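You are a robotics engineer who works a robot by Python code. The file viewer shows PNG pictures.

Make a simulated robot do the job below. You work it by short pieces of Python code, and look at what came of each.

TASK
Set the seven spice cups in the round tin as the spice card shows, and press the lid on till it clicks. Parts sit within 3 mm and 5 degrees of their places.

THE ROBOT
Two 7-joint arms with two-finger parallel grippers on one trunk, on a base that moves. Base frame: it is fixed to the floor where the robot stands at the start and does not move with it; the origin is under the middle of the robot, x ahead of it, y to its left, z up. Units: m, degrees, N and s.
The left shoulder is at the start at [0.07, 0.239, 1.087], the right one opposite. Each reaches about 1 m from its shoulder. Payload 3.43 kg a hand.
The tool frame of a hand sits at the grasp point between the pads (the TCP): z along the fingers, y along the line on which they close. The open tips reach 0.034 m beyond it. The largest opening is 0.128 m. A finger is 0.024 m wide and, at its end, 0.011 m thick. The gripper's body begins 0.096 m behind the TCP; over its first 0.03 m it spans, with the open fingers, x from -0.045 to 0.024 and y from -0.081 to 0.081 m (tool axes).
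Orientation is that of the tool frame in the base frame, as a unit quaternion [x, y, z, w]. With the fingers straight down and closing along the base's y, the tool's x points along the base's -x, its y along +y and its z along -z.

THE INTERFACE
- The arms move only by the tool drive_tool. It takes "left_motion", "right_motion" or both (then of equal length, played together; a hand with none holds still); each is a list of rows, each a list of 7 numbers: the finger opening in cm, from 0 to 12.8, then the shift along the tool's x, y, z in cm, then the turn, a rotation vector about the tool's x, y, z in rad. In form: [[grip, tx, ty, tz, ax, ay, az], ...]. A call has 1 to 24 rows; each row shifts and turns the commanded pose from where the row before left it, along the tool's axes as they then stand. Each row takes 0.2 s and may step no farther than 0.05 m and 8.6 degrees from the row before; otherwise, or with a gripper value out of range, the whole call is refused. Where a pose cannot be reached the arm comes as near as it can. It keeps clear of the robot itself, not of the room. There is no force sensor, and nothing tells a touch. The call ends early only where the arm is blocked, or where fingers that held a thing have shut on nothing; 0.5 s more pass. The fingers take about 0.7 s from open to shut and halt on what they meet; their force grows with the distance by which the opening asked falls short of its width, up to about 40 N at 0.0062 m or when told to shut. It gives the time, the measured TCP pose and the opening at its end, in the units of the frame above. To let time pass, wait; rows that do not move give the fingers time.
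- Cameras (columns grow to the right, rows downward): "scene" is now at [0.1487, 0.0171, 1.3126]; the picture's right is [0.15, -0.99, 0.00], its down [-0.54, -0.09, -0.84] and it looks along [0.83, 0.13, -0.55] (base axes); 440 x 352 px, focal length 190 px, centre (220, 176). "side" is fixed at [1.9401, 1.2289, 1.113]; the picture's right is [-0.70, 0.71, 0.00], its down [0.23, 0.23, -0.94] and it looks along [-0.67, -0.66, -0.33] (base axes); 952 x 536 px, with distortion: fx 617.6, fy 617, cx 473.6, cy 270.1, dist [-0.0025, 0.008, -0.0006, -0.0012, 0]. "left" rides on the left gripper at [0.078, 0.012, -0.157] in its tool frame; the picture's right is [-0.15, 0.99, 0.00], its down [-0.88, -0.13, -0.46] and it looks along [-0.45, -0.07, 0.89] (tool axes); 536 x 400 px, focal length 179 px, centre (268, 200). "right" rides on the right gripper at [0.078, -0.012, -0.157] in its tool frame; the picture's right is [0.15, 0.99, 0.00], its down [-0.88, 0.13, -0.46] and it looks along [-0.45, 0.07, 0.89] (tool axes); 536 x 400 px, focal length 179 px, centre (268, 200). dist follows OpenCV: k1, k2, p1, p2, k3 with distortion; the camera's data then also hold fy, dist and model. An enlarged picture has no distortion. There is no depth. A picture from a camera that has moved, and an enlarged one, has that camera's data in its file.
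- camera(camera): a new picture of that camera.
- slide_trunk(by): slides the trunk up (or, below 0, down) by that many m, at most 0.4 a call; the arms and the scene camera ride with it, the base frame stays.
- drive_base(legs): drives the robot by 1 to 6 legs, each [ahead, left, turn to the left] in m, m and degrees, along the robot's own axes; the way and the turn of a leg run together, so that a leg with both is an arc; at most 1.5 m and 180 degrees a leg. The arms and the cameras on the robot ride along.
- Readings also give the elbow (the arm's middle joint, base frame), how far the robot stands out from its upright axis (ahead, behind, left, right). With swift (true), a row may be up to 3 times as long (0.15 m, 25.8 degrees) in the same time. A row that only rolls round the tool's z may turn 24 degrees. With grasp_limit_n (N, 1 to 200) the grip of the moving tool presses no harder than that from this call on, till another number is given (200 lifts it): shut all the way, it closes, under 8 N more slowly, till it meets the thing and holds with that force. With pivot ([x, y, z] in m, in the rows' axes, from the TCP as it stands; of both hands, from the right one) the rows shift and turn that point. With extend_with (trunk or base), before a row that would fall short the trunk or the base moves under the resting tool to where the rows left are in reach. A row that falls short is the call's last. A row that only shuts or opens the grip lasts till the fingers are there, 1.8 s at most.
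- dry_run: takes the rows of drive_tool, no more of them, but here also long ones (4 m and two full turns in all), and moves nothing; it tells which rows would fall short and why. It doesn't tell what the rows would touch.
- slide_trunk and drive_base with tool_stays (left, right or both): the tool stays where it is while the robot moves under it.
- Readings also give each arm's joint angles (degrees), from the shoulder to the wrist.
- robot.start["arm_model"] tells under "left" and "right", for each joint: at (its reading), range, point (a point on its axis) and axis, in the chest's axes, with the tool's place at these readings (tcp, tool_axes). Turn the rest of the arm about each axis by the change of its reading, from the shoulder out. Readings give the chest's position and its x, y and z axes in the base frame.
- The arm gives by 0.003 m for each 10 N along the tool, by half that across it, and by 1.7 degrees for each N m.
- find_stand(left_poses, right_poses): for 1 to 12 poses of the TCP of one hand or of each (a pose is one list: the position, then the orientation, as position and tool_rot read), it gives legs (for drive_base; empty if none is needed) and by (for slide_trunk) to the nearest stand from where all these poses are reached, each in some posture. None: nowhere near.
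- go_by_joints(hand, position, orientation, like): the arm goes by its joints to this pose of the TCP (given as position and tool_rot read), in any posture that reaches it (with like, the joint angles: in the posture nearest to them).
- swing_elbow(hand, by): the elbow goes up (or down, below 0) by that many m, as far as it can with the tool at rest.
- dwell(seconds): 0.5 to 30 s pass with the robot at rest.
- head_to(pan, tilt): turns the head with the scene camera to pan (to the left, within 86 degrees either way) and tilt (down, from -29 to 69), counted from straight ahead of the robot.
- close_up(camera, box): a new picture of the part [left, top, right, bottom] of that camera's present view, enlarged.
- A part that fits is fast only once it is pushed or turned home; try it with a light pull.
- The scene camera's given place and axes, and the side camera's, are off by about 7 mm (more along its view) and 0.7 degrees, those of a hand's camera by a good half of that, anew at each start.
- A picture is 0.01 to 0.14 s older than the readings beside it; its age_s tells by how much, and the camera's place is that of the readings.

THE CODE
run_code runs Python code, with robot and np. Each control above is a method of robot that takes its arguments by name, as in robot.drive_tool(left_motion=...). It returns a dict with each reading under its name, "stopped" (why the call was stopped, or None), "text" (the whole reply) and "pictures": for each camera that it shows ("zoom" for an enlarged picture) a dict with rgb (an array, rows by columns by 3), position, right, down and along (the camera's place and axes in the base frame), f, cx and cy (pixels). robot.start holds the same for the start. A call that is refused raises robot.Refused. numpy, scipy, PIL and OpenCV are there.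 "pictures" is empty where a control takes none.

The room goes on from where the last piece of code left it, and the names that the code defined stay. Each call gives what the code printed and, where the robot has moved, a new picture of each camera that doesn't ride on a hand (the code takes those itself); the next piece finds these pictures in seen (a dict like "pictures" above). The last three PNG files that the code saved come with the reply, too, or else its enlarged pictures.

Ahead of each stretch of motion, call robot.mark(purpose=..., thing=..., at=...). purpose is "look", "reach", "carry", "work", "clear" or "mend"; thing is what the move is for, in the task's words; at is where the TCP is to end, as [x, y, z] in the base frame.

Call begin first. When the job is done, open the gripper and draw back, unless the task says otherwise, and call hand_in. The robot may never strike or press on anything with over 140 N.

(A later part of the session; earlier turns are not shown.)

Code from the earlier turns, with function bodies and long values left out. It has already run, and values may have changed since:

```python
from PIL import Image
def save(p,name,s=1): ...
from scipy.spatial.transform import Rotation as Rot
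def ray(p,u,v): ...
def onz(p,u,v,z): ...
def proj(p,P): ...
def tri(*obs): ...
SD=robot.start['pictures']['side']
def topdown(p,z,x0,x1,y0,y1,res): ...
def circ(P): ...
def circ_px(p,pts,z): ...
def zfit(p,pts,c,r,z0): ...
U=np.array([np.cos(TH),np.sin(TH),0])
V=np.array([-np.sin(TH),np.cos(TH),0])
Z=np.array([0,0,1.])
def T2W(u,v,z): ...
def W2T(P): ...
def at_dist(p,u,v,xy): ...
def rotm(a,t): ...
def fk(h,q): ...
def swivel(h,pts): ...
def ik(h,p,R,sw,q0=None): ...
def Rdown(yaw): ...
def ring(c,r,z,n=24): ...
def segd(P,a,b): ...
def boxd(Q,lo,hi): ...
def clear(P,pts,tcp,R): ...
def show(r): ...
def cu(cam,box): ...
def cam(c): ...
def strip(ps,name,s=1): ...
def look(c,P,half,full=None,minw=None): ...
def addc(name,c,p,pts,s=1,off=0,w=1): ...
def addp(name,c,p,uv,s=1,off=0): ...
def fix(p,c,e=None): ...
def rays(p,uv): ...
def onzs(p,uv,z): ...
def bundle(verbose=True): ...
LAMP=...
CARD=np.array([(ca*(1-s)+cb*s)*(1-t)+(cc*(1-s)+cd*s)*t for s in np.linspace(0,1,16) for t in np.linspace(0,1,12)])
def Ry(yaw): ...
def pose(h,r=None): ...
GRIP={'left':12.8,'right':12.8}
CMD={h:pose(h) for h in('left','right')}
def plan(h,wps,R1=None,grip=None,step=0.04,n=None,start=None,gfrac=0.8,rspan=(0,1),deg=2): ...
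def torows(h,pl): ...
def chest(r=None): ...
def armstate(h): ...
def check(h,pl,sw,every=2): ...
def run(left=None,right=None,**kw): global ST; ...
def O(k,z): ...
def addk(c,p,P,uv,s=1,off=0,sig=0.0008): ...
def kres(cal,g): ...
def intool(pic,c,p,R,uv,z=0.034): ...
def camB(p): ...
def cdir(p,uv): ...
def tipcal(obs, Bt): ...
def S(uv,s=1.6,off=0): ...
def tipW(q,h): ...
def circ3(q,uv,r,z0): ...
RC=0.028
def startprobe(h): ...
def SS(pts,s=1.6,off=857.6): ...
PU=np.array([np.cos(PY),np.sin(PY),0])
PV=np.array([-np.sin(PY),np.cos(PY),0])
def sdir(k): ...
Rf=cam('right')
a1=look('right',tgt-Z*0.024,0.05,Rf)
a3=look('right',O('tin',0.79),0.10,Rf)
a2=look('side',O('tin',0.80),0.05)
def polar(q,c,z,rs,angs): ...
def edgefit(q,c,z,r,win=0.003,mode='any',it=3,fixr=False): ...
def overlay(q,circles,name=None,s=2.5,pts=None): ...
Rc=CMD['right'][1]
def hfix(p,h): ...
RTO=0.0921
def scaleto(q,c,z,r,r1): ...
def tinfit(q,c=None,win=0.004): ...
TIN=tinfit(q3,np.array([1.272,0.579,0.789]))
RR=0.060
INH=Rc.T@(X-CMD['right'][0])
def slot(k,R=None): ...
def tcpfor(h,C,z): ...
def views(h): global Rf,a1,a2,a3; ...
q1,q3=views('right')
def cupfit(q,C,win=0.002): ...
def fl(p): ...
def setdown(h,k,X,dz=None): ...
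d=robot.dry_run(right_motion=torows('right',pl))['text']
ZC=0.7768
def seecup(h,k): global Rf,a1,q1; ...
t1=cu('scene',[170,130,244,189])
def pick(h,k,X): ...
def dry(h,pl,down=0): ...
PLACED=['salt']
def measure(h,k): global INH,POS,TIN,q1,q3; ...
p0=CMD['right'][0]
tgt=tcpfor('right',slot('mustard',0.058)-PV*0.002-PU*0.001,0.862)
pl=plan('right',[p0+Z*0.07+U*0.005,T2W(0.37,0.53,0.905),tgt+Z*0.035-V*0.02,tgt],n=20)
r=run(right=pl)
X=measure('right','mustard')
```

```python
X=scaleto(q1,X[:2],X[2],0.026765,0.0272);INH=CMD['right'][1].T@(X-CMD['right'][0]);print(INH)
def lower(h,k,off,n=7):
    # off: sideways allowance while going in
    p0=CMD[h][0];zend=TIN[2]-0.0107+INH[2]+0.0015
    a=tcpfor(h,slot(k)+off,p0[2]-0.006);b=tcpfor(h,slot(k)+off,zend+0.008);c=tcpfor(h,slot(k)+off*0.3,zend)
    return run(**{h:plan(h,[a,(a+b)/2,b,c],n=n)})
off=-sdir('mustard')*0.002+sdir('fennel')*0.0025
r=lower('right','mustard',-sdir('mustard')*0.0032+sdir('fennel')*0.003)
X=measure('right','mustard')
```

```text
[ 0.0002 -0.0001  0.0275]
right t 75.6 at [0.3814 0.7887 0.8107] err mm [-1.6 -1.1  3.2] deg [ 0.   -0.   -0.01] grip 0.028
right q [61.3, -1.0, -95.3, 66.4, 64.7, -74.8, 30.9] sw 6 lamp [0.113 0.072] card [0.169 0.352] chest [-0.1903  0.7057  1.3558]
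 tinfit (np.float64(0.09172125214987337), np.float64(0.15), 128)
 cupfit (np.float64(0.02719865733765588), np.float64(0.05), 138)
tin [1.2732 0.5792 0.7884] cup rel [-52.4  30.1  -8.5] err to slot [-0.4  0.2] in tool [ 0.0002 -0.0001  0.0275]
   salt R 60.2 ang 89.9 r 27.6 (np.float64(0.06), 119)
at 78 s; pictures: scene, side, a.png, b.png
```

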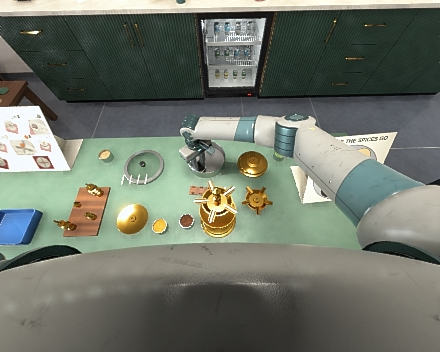

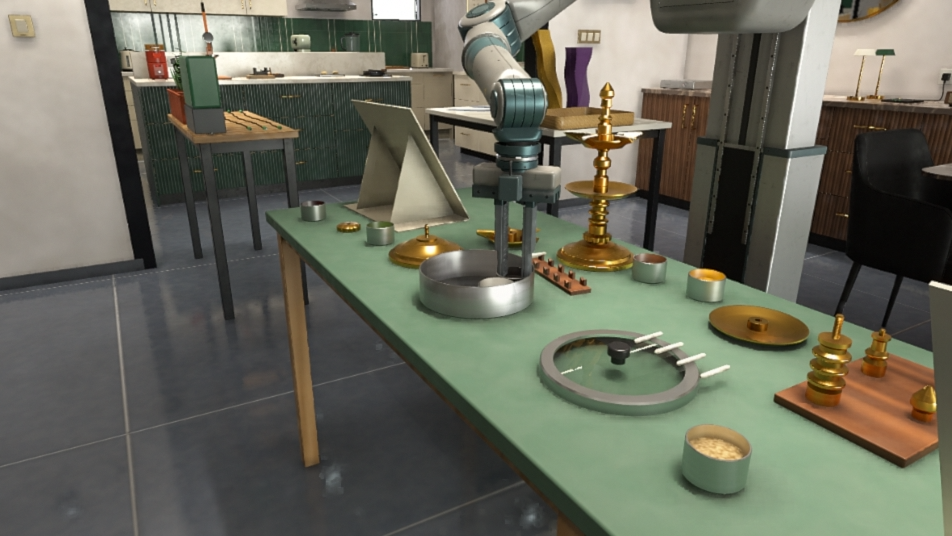

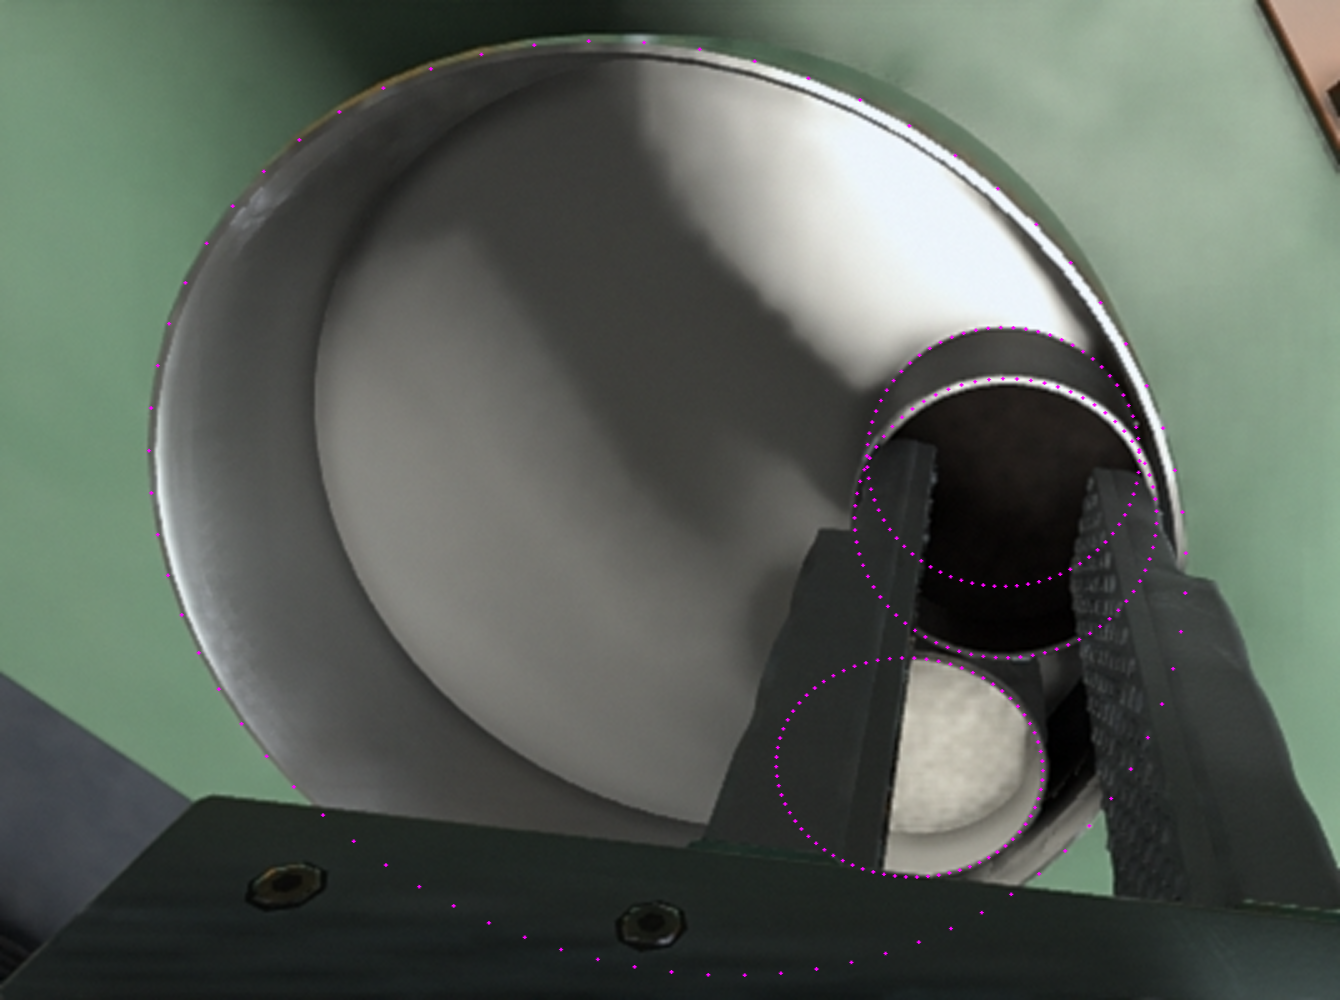

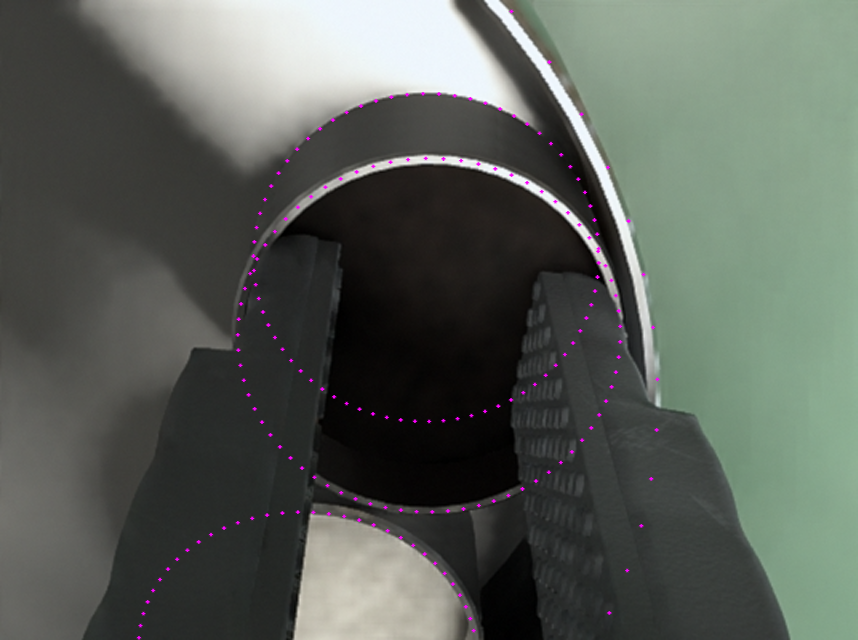

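```python
r=setdown('right','mustard',X,dz=-0.0016);assert r['right_gripper_width']<0.018
PLACED.append('mustard')
def uvk(k): return W2T(O(k,0))[:2]
TG=dict(fennel=('right',*uvk('fennel'),-25),chilli=('right',*uvk('chilli'),4),turmeric=('left',*uvk('turmeric'),-45),cumin=('left',*uvk('cumin'),-85),coriander=('left',*uvk('coriander'),-20))
for u0,v0,zs in [(-0.19,0.705,1.356),(-0.10,0.69,1.356),(-0.09,0.68,1.39)]:
    print('stand',u0,v0,zs);ch=np.array([u0,v0,zs])
    for k,(h,u,v,yaw) in TG.items():
        for z,sw in ((0.801,5),(0.801,25)) if h=='right' else ((0.801,10),(0.85,10)):
            p=np.array([u,v,z]);q,e=ik(h,p-ch,Rdown(yaw),sw);a,B,pts,_=fk(h,q)
            print(' ',k,z,sw,np.round(q),round(e,3),'lamp',np.array(clear(LAMP,pts+ch,p,B)),'card',np.array(clear(CARD,pts+ch,p,B)))
```

```text
set [ 0.4 -0.2 -1.6]
right t 81.1 at [0.3825 0.7893 0.8076] err mm [-0.8 -0.6  1.7] deg [-0.2  -0.16 -0.01] grip 0.0151
right q [61.1, -1.1, -95.4, 66.2, 64.4, -74.6, 31.0] sw 6 lamp [0.111 0.072] card [0.169 0.353] chest [-0.1902  0.7057  1.3558]
stand -0.19 0.705 1.356
  fennel 0.801 5 [ 64.  37. -96.  72.  76. -63.  65.] 0.0 lamp [0.316 0.259] card [0.032 0.052]
  fennel 0.801 25 [  76.   34. -121.   72.   90.  -50.   67.] 0.0 lamp [0.318 0.259] card [0.046 0.052]
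  chilli 0.801 5 [ 59.  27. -32.  10.  44. -68. -27.] 0.007 lamp [0.336 0.518] card [0.044 0.046]
  chilli 0.801 25 [ 59.  27. -31.  10.  43. -68. -27.] 0.007 lamp [0.336 0.518] card [0.044 0.046]
  turmeric 0.801 10 [  49.   52. -106.  129.   38.  -72.   44.] 0.0 lamp [0.126 0.108] card [0.594 0.563]
  turmeric 0.85 10 [  55.   54. -107.  136.   42.  -76.   46.] 0.0 lamp [0.148 0.105] card [0.602 0.57 ]
  cumin 0.801 10 [  48.   36. -102.  125.   41.  -82.   11.] 0.0 lamp [0.032 0.012] card [0.488 0.473]
  cumin 0.85 10 [  53.   37. -102.  131.   45.  -86.   14.] 0.0 lamp [0.073 0.011] card [0.496 0.478]
  coriander 0.801 10 [  65.   40. -102.   35.  103.  -59.  -27.] 0.0 lamp [0.364 0.494] card [0.767 0.84 ]
  coriander 0.85 10 [  70.   46. -103.   46.   99.  -61.  -20.] 0.0 lamp [0.379 0.495] card [0.775 0.838]
stand -0.1 0.69 1.356
  fennel 0.801 5 [ 61.  45. -97.  92.  66. -65.  79.] 0.0 lamp [0.318 0.259] card [0.037 0.052]
  fennel 0.801 25 [  77.   40. -124.   92.   75.  -50.   86.] 0.0 lamp [0.318 0.259] card [0.053 0.052]
  chilli 0.801 5 [ 63.  51. -97.  57.  91. -57.   3.] 0.0 lamp [0.363 0.523] card [0.057 0.051]
  chilli 0.801 25 [  75.   48. -125.   57.  109.  -47.    0.] 0.0 lamp [0.363 0.523] card [0.072 0.051]
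  turmeric 0.801 10 [  39.   57. -108.  137.   24.  -76.   50.] 0.0 lamp [0.126 0.108] card [0.594 0.563]
  turmeric 0.85 10 [  44.   58. -109.  144.   28.  -80.   51.] 0.002 lamp [0.147 0.105] card [0.601 0.57 ]
  cumin 0.801 10 [  37.   39. -103.  134.   29.  -89.   15.] 0.0 lamp [0.032 0.012] card [0.488 0.473]
  cumin 0.85 10 [  41.   39. -102.  141.   33.  -94.   19.] 0.0 lamp [0.073 0.011] card [0.496 0.478]
  coriander 0.801 10 [  66.   56. -106.   63.   94.  -52.  -12.] 0.0 lamp [0.339 0.494] card [0.717 0.84 ]
  coriander 0.85 10 [  72.   60. -107.   70.   93.  -56.   -9.] 0.0 lamp [0.339 0.495] card [0.717 0.838]
stand -0.09 0.68 1.39
  fennel 0.801 5 [ 57.  43. -97.  90.  64. -62.  80.] 0.0 lamp [0.318 0.259] card [0.04  0.052]
  fennel 0.801 25 [  73.   38. -123.   90.   72.  -48.   87.] 0.0 lamp [0.318 0.259] card [0.054 0.052]
  chilli 0.801 5 [ 60.  49. -97.  55.  90. -54.   3.] 0.0 lamp [0.388 0.523] card [0.062 0.051]
  chilli 0.801 25 [  71.   47. -124.   55.  109.  -44.    1.] 0.0 lamp [0.389 0.523] card [0.076 0.051]
  turmeric 0.801 10 [  35.   57. -108.  132.   21.  -71.   49.] 0.0 lamp [0.126 0.108] card [0.594 0.563]
  turmeric 0.85 10 [  40.   59. -110.  140.   23.  -76.   50.] 0.0 lamp [0.148 0.105] card [0.602 0.57 ]
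  cumin 0.801 10 [  34.   40. -103.  130.   25.  -84.   13.] 0.0 lamp [0.032 0.012] card [0.488 0.473]
  cumin 0.85 10 [  37.   41. -103.  137.   28.  -90.   16.] 0.0 lamp [0.073 0.011] card [0.496 0.478]
  coriander 0.801 10 [  62.   54. -105.   58.   96.  -49.  -16.] 0.0 lamp [0.353 0.494] card [0.721 0.84 ]
  coriander 0.85 10 [  68.   59. -107.   66.   94.  -53.  -12.] 0.0 lamp [0.355 0.495] card [0.721 0.838]
at 81 s; pictures: scene, side
```

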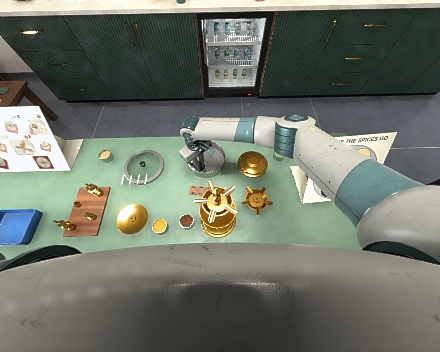

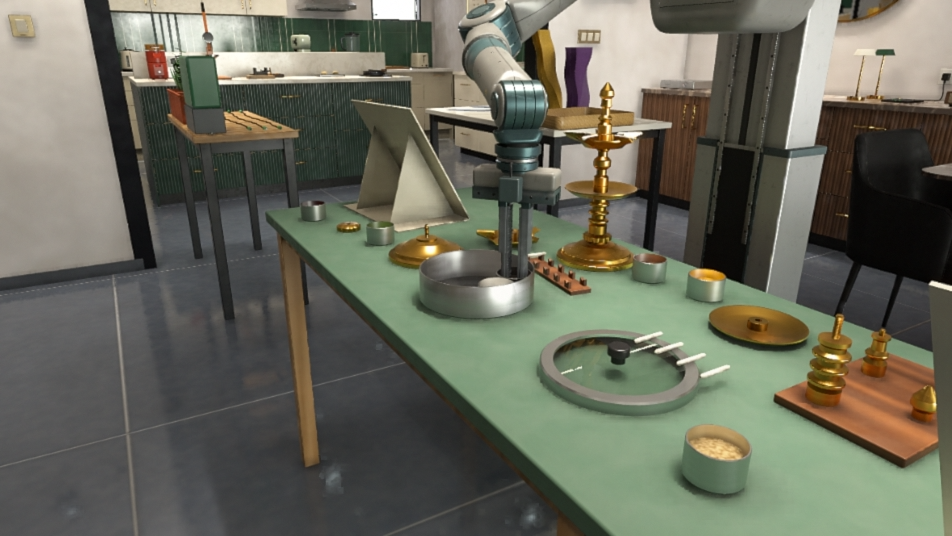

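```python
tgt=O('fennel',0.823);p0=CMD['right'][0]
robot.mark(purpose='reach',thing='fennel spice cup',at=fl(O('fennel',0.801)))
pl=plan('right',[p0+Z*0.03,p0+Z*0.07,tgt+Z*0.06+V*0.1+U*0.005,tgt+Z*0.04,tgt],Ry(-18),n=16,rspan=(0.08,0.85))
check('right',pl,3,2);dry('right',pl,0.022)
r=run(right=pl)
X=seecup('right','fennel')
a2=look('side',O('fennel',0.95),0.25);save(a2,'b.png')
```

```text
[0.3831 0.7901 0.8261] [ 61.  -1. -93.  67.  64. -77.  30.] 0.0 lamp [0.122 0.073] card [0.169 0.353]
   [0.3892 0.765  0.8697] [ 66.   4. -93.  75.  67. -80.  39.] 0.0 lamp [0.159 0.083] card [0.163 0.335]
   [0.408  0.6869 0.8779] [ 67.  13. -93.  80.  69. -79.  48.] 0.0 lamp [0.191 0.112] card [0.15 0.26]
   [0.4268 0.6082 0.8801] [ 68.  21. -93.  82.  71. -77.  54.] 0.0 lamp [0.224 0.145] card [0.142 0.186]
   [0.4431 0.5291 0.8799] [ 69.  28. -93.  82.  73. -75.  59.] 0.0 lamp [0.263 0.184] card [0.123 0.118]
   [0.4517 0.4491 0.8736] [ 69.  35. -94.  80.  75. -72.  64.] 0.0 lamp [0.306 0.231] card [0.098 0.059]
   [0.4492 0.3999 0.8427] [ 66.  37. -94.  76.  75. -68.  59.] 0.0 lamp [0.324 0.258] card [0.064 0.045]
   [0.4491 0.3961 0.823 ] [ 65.  37. -94.  74.  75. -67.  58.] 0.0 lamp [0.321 0.26 ] card [0.047 0.042]
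every row is in reach
right t 84.9 at [0.4476 0.3939 0.8253] err mm [-2.  -1.8  2.3] deg [-0.19  0.17  0.07] grip 0.0151
right q [59.2, 37.1, -83.2, 75.1, 68.9, -72.4, 56.4] sw -6 lamp [0.319 0.26 ] card [0.042 0.04 ] chest [-0.1897  0.7037  1.357 ]
 cupfit (np.float64(0.027116516363350055), np.float64(0.05), 151)
 cupfit (np.float64(0.02711711640510539), np.float64(0.05), 165)
cup [1.1965 0.2233 0.7768] from tcp [  1.6  -0.9 -46.2]
at 85 s; pictures: scene, side, a.png, b.png
```

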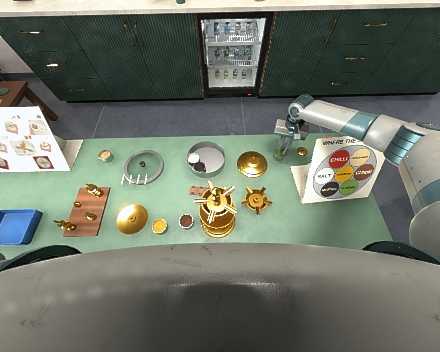

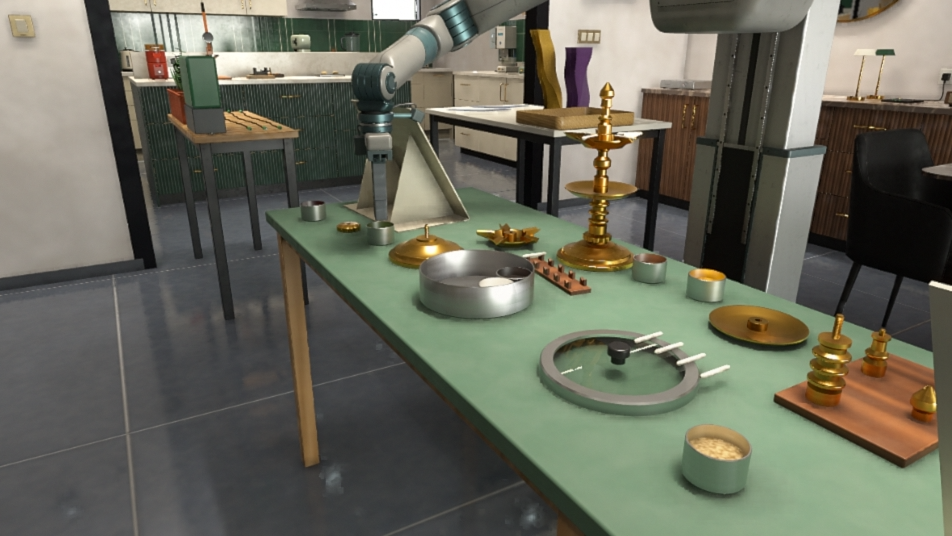

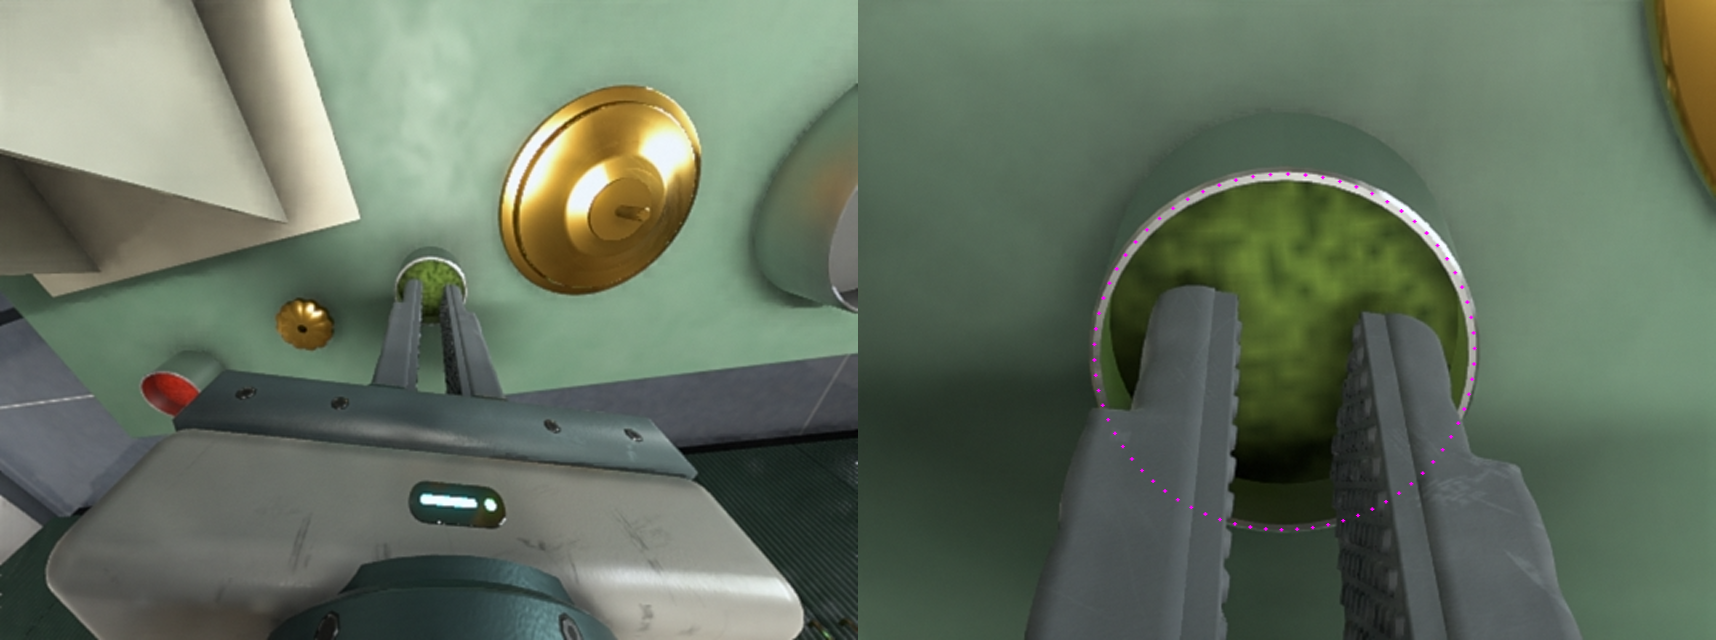

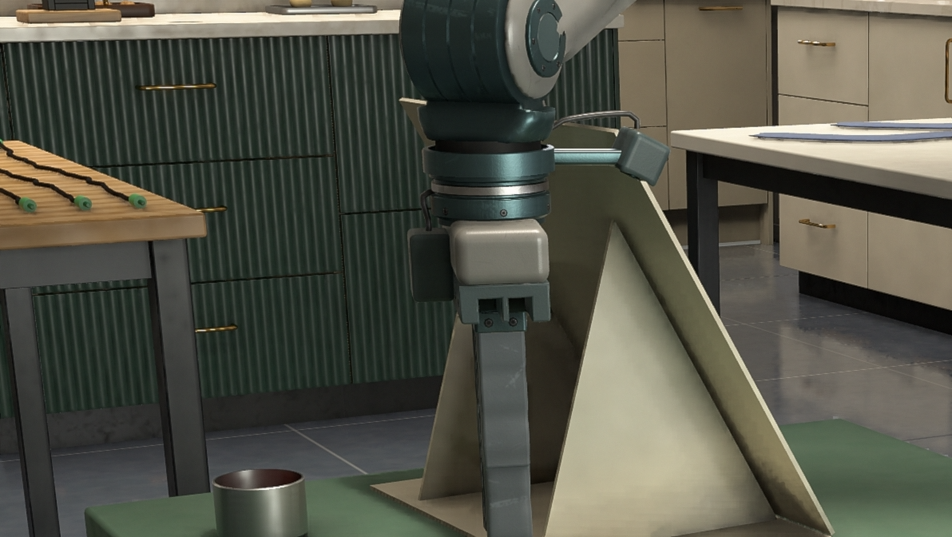

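```python
def pick(h,k,X):
    global INH
    p0,R=CMD[h];tgt=np.r_[X[:2],X[2]+0.024];assert np.linalg.norm((tgt-p0)[:2])<0.008
    pl=plan(h,[tgt+Z*0.014,tgt+Z*0.001],n=3)+[(GRIP[h],tgt+Z*0.0004,R),(3.5,tgt,R),(3.5,tgt,R)]
    r=run(**{h:pl},grasp_limit_n=20);INH=np.array([0,0,0.025]);assert 0.026<r[h+'_gripper_width']<0.031,r[h+'_gripper_width']
def cupfit(q,C,win=0.002):
    A=edgefit(q,C,C[2],RC-0.0005,win,'any');X=scaleto(q,A[0],C[2],A[1],0.0272);print(' cupfit',A[1:4],'dz',round(X[2]-C[2],4));return X
pick('right','fennel',X)
p0=CMD['right'][0];off=-sdir('fennel')*0.0032+sdir('cumin')*0.003;tgt=np.r_[(slot('fennel')+off)[:2],0.862]
robot.mark(purpose='carry',thing='fennel spice cup',at=fl(tcpfor('right',slot('fennel'),0.803)))
pl=plan('right',[p0+Z*0.095,T2W(0.43,0.58,0.905),tgt+Z*0.035-V*0.01,tgt],Ry(10),n=15,rspan=(0.35,1))
check('right',pl,-5,2);dry('right',pl,0.06)
r=run(right=pl)
X=measure('right','fennel')
```

```text
right t 90.9 at [0.4493 0.3956 0.803 ] err mm [-1.5  0.3  2.2] deg [-0.16  0.28  0.07] grip 0.0279
right q [57.8, 35.6, -83.1, 71.5, 68.4, -70.6, 54.7] sw -6 lamp [0.315 0.261] card [0.026 0.043] chest [-0.1899  0.7038  1.3571]
   [0.4508 0.3957 0.8057] [ 58.  35. -84.  71.  69. -70.  55.] 0.0 lamp [0.315 0.261] card [0.027 0.043]
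   [0.4501 0.402  0.8445] [ 61.  37. -84.  76.  70. -74.  58.] 0.0 lamp [0.322 0.257] card [0.059 0.046]
   [0.4447 0.4502 0.8935] [ 65.  36. -84.  84.  71. -79.  65.] 0.0 lamp [0.308 0.229] card [0.105 0.054]
   [0.4359 0.5228 0.9019] [ 65.  30. -84.  86.  69. -82.  68.] 0.0 lamp [0.27  0.189] card [0.123 0.111]
   [0.4224 0.5955 0.9028] [ 65.  23. -85.  86.  67. -84.  68.] 0.0 lamp [0.234 0.156] card [0.137 0.175]
   [0.4021 0.6665 0.8994] [ 64.  16. -85.  85.  65. -85.  66.] 0.0 lamp [0.2   0.117] card [0.138 0.239]
   [0.3868 0.7187 0.8788] [ 62.  10. -86.  81.  62. -85.  63.] 0.0 lamp [0.167 0.085] card [0.133 0.288]
   [0.3852 0.7285 0.862 ] [ 60.   8. -86.  79.  61. -85.  60.] 0.0 lamp [0.153 0.076] card [0.132 0.297]
every row is in reach
right t 95.3 at [0.3851 0.7292 0.8625] err mm [0.1 0.7 0.5] deg [-0.23  0.01 -0.23] grip 0.028
right q [63.0, 8.7, -89.8, 80.3, 63.9, -81.9, 62.4] sw 0 lamp [0.155 0.076] card [0.138 0.299] chest [-0.19    0.7058  1.3557]
 tinfit (np.float64(0.09265125619894796), np.float64(0.13), 143)
 cupfit (np.float64(0.027199581768443396), np.float64(0.05), 136) dz -0.0
tin [1.272  0.5797 0.7899] cup rel [-47.7 -31.6  47.1] err to slot [ 3.6 -2.7] in tool [-0.0002 -0.0001  0.025 ]
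   salt R 60.1 ang 90.1 r 27.6 (np.float64(0.05), 118)
   mustard R 59.9 ang 149.7 r 27.5 (np.float64(0.05), 172)
at 99 s; pictures: scene, side, a.png, b.png
```

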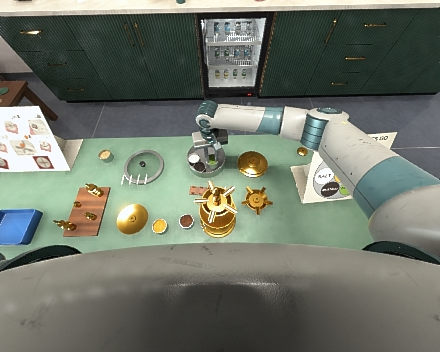

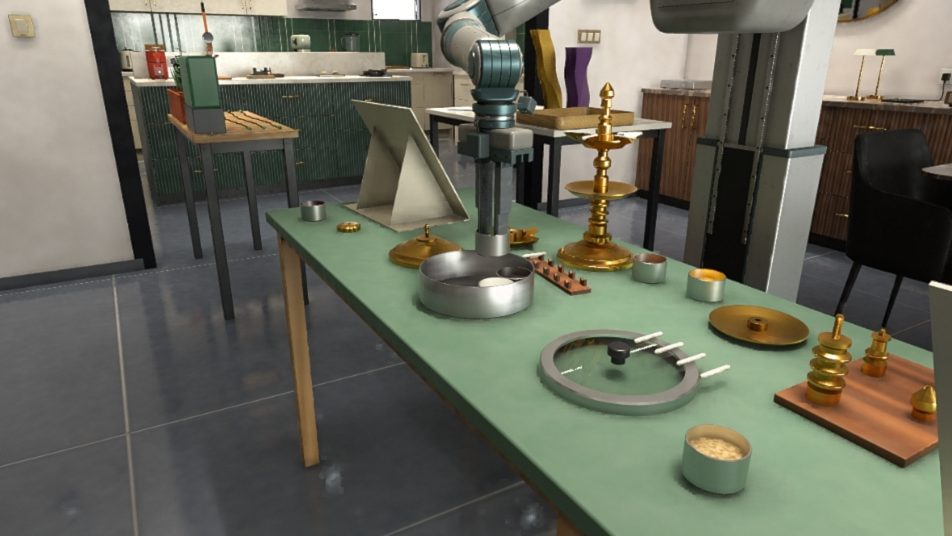

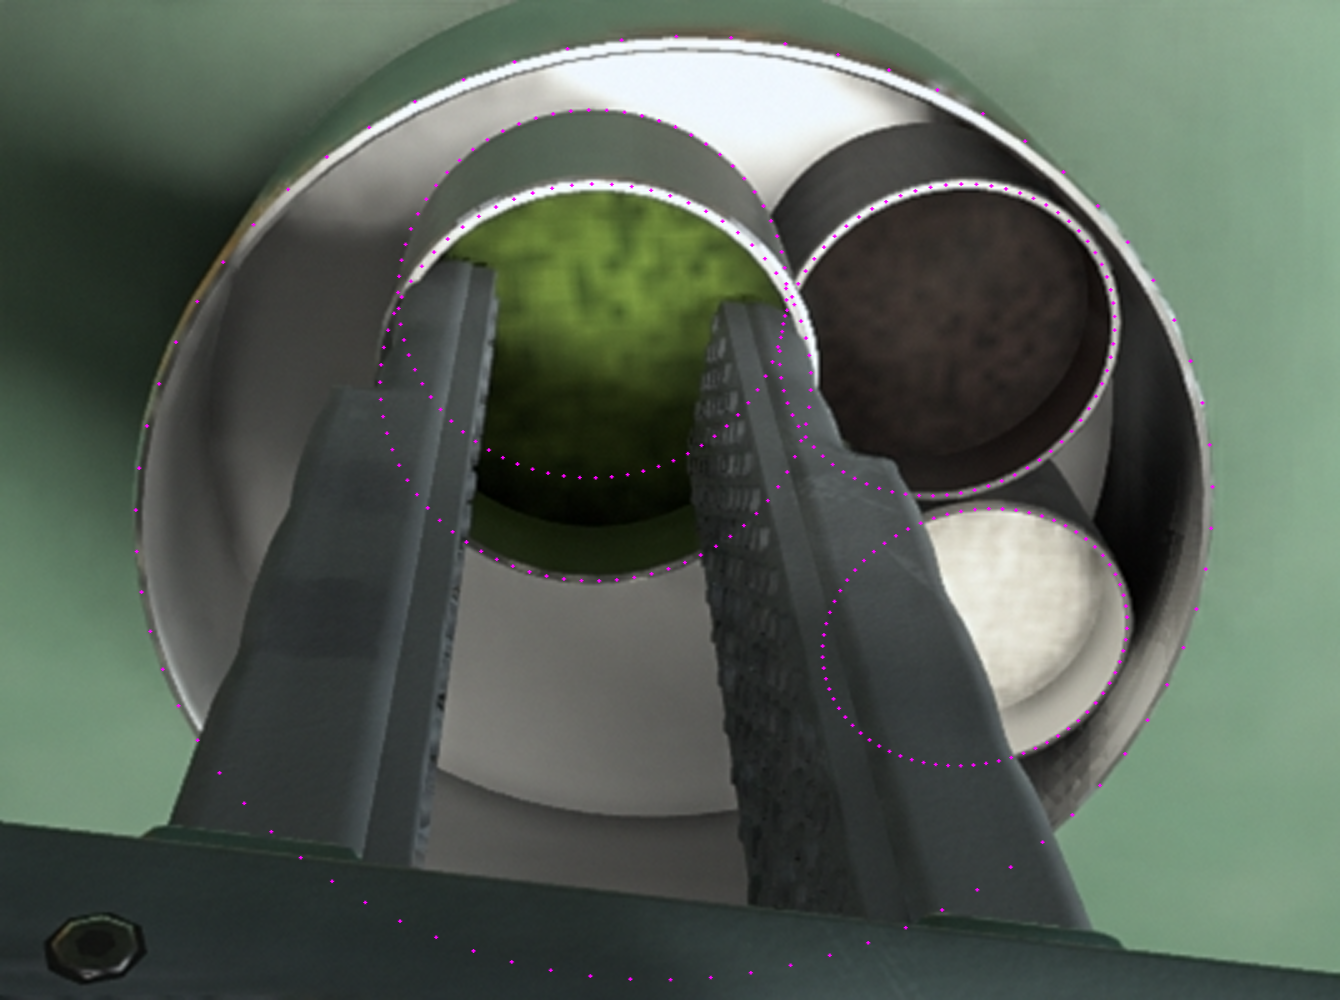

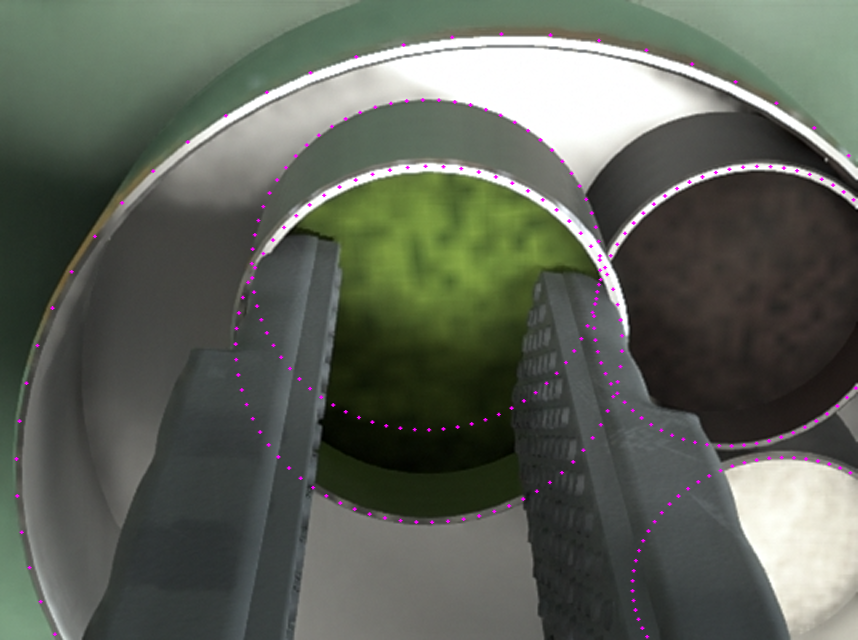

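```python
TIN[2]=0.7893
def lower(h,k,off,n=7):
    p0=CMD[h][0];zend=TIN[2]-0.0075+INH[2]
    a=tcpfor(h,slot(k)+off,p0[2]-0.006);b=tcpfor(h,slot(k)+off,zend+0.008);c=tcpfor(h,slot(k)+off*0.3,zend)
    return run(**{h:plan(h,[a,(a+b)/2,b,c],n=n)})
r=lower('right','fennel',off)
X=measure('right','fennel')
```

```text
right t 102.5 at [0.3811 0.7289 0.8077] err mm [-0.9 -0.7  0.9] deg [-0.11  0.   -0.34] grip 0.0281
right q [59.6, 7.2, -92.1, 74.7, 61.6, -76.9, 60.4] sw 2 lamp [0.122 0.065] card [0.131 0.301] chest [-0.1902  0.7046  1.3552]
 tinfit (np.float64(0.09206458300196632), np.float64(0.12), 129)
 cupfit (np.float64(0.027197589818311014), np.float64(0.05), 135) dz -0.0
tin [1.273  0.5797 0.7892] cup rel [-52.1 -30.7  -7.4] err to slot [-0.3 -0.6] in tool [-0.0002 -0.0001  0.025 ]
   salt R 60.2 ang 90.0 r 27.7 (np.float64(0.05), 101)
   mustard R 60.0 ang 149.6 r 27.5 (np.float64(0.05), 162)
at 106 s; pictures: scene, side, a.png, b.png
```

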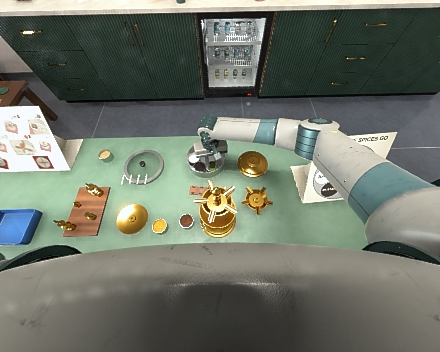

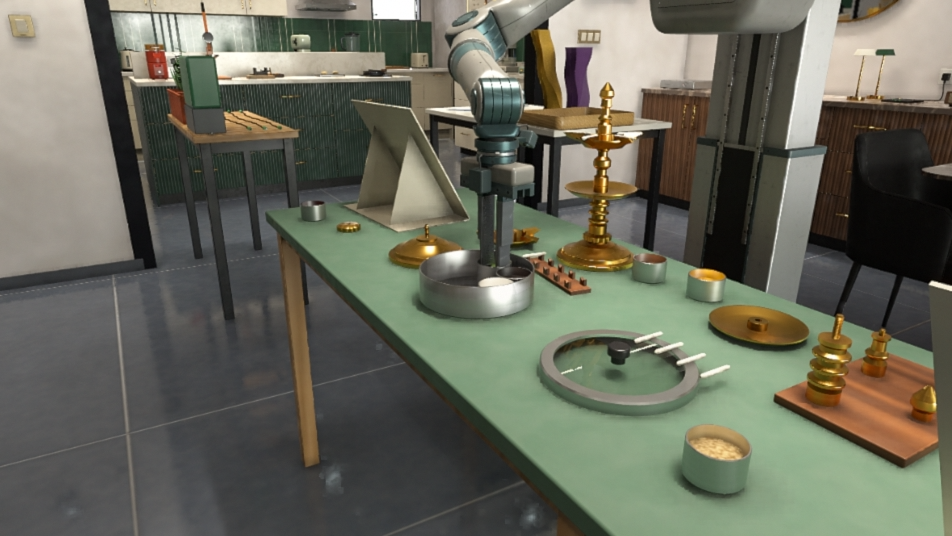

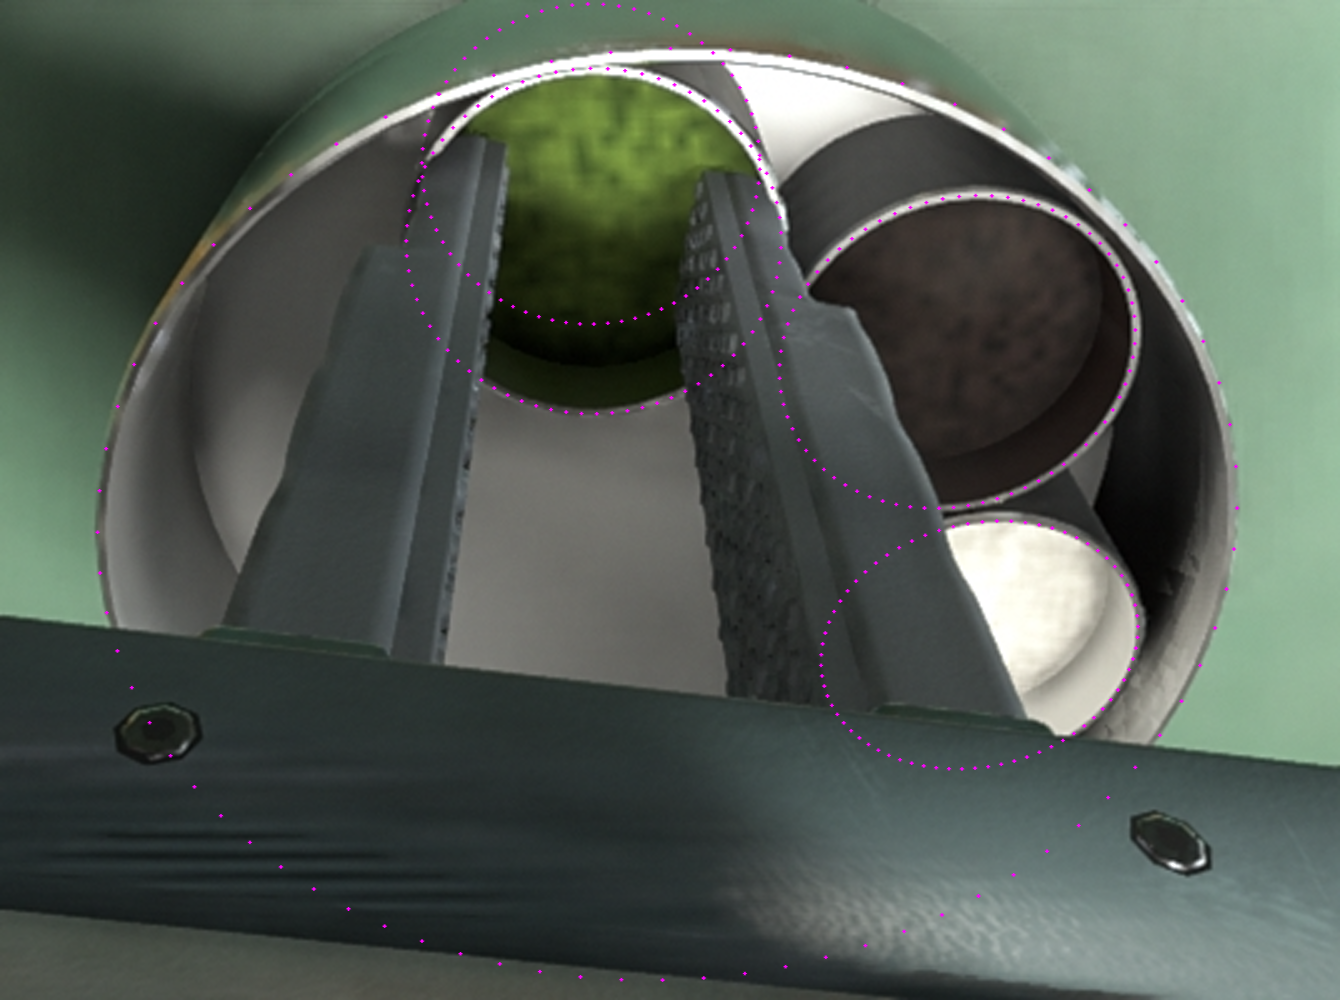

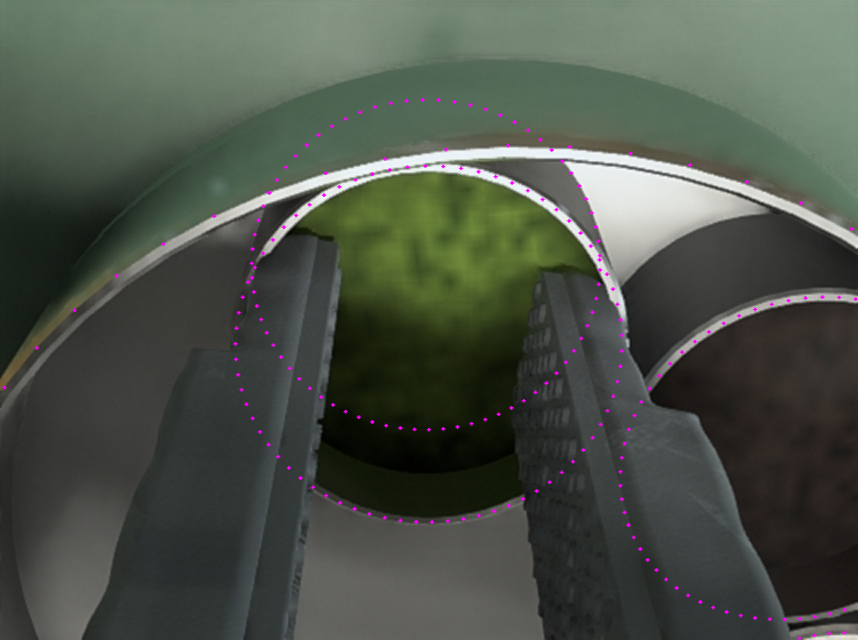

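```python
r=setdown('right','fennel',X,dz=-0.0022);assert r['right_gripper_width']<0.018
PLACED.append('fennel')
robot.mark(purpose='reach',thing='chilli spice cup',at=fl(O('chilli',0.801)))
b0=r['robot x, y, heading']
r=robot.slide_trunk(by=0.04);ST=r;print(r['stopped'],r['right_position'],r['robot x, y, heading'],b0)
assert r['right_position'][2]>0.838
r=robot.drive_base(legs=[[0.092,-0.02,0]]);ST=r;show(r)
sh=np.r_[np.array(r['robot x, y, heading'][:2])-np.array(b0[:2]),0.04];print(sh)
for h in CMD:
    p,R=pose(h);print(h,(p-CMD[h][0]-sh)*1000,np.degrees(Rot.from_matrix(R@CMD[h][1].T).as_rotvec()))
```

```text
set [ 0.3  0.6 -2.2]
right t 108.0 at [0.3806 0.7286 0.8055] err mm [-1.8 -1.4  0.9] deg [-0.11  0.12 -0.34] grip 0.015
right q [59.4, 6.9, -92.1, 74.0, 61.6, -76.8, 60.0] sw 2 lamp [0.121 0.064] card [0.131 0.3  ] chest [-0.1904  0.7043  1.3552]
None [1.2148, 0.5652, 0.8461] [0.6505, 0.6868, -16.0] [0.6505, 0.6868, -16.0]
time_s: 111.2
left_position: [1.1857, 1.1691, 1.325]
left_tool_rot: [0.14, 0.99, -0.001, 0.0]
left_gripper_width: 0.1277
left_joint angles: [44.7, 120.2, -39.9, 114.0, 112.6, -89.2, 3.2]
left_elbow: [0.8575, 1.2472, 1.5558]
right_position: [1.2964, 0.5197, 0.8474]
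right_tool_rot: [0.043, 0.999, -0.002, 0.0]
right_gripper_width: 0.015
right_joint angles: [59.6, 6.8, -92.6, 73.9, 61.9, -76.5, 60.2]
right_elbow: [1.0827, 0.2665, 1.1782]
trunk travel left (down, up): [-0.876, 0.064]
robot x, y, heading: [0.7349, 0.6394, -15.9]
stands out: [0.622, 0.299, 0.716, 0.326]
chest position: [0.7354, 0.6401, 1.3965]
chest axes: [[0.9613, -0.2754, -0.0014], [0.2754, 0.9613, -0.0022], [0.002, 0.0017, 1.0]]
head pan, tilt: [0.0, 61.9]
[ 0.0844 -0.0474  0.04  ]
left [-3.8  3.8  1.4] [-0.1295 -0.0974  0.0001]
right [-2.7784  2.4685  2.7971] [-0.229   0.0094 -0.2293]
at 111 s; pictures: scene, side
```

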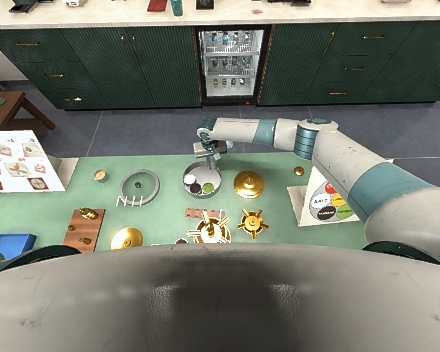

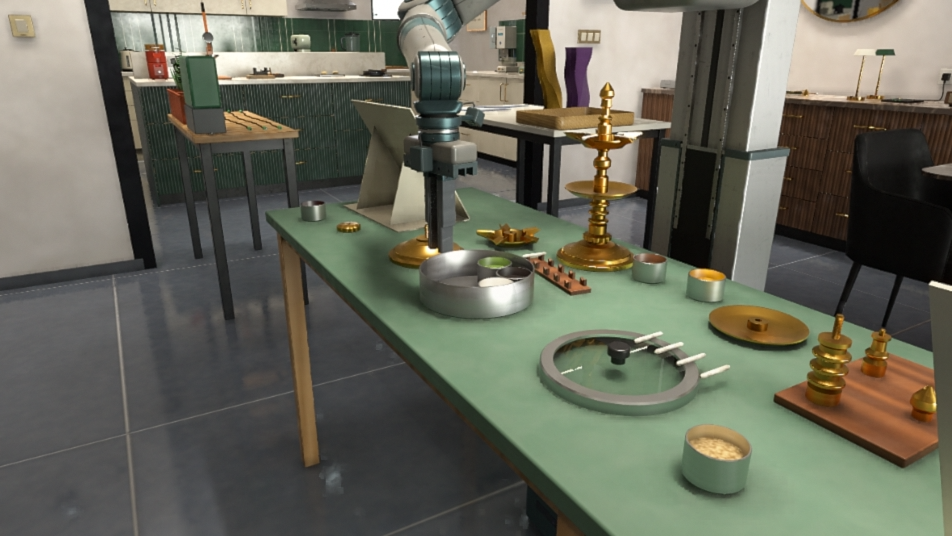

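```python
sh=np.array([0.0818,-0.0439,0.041])
CMD['right']=(CMD['right'][0]+sh,rotm([0,0,1],np.radians(-0.2))@CMD['right'][1])
q1,q3=views('right');T1=tinfit(q3);print(T1-TIN)
cor=np.array([1.2726,0.5796,0.7892])-T1;assert np.linalg.norm(cor)<0.005
CMD['right']=(CMD['right'][0]+cor,CMD['right'][1]);CMD['left']=(CMD['left'][0]+sh+cor,CMD['left'][1]);TIN=T1+cor
for h in CMD: print(h,(pose(h)[0]-CMD[h][0])*1000)
overlay(q3,[(T1,RTO)],'c.png',2)
tgt=O('chilli',0.823)+np.array([0.0015,-0.001,0]);p0=CMD['right'][0]
pl=plan('right',[T2W(0.49,0.64,0.885),T2W(0.52,0.40,0.89),tgt+Z*0.06+V*0.02,tgt],Ry(4),n=18)
check('right',pl,-5,2);dry('right',pl,0.022)
r=run(right=pl)
X=seecup('right','chilli')
```

```text
tinfit (np.float64(0.09274681494256379), np.float64(0.17), 204)
[-0.0013  0.0001  0.0015]
left [-2.0611  0.533   1.958 ]
right [-1.0395 -0.7984  3.3551]
   [0.4771 0.6916 0.8533] [ 56.   8. -85.  74.  58. -81.  56.] 0.0 lamp [0.225 0.162] card [0.108 0.282]
   [0.4879 0.6365 0.8731] [ 58.  15. -85.  79.  60. -81.  55.] 0.0 lamp [0.258 0.192] card [0.114 0.238]
   [0.5012 0.5491 0.8863] [ 60.  25. -85.  84.  63. -80.  51.] 0.0 lamp [0.303 0.232] card [0.122 0.166]
   [0.5113 0.4603 0.8884] [ 60.  33. -84.  84.  66. -77.  44.] 0.0 lamp [0.35  0.284] card [0.121 0.099]
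   [0.5166 0.3709 0.8883] [ 60.  40. -84.  82.  69. -74.  35.] 0.0 lamp [0.39  0.346] card [0.122 0.075]
   [0.5169 0.2815 0.8866] [ 60.  46. -83.  77.  73. -71.  26.] 0.0 lamp [0.397 0.412] card [0.12  0.068]
   [0.5147 0.1933 0.8736] [ 59.  50. -83.  68.  77. -67.  14.] 0.0 lamp [0.399 0.477] card [0.109 0.057]
   [0.5138 0.1447 0.8407] [ 57.  49. -83.  57.  81. -63.   4.] 0.0 lamp [0.398 0.516] card [0.083 0.051]
   [0.5137 0.1358 0.823 ] [ 56.  47. -83.  53.  83. -61.   1.] 0.0 lamp [0.396 0.523] card [0.07  0.051]
every row is in reach
right t 115.8 at [0.5118 0.1359 0.828 ] err mm [-1.8  0.6  5. ] deg [-0.01 -0.11  0.15] grip 0.015
right q [56.7, 48.5, -84.9, 55.4, 82.9, -61.0, 2.4] sw -4 lamp [0.398 0.522] card [0.072 0.049] chest [-0.0996  0.6798  1.3966]
 cupfit (np.float64(0.026815538367022745), np.float64(0.03), 121) dz -0.003
 cupfit (np.float64(0.027206090564451824), np.float64(0.04), 153) dz 0.0
cup [ 1.1916 -0.0443  0.7739] from tcp [  0.3  -0.3 -49.1]
at 116 s; pictures: scene, side, c.png, a.png
```

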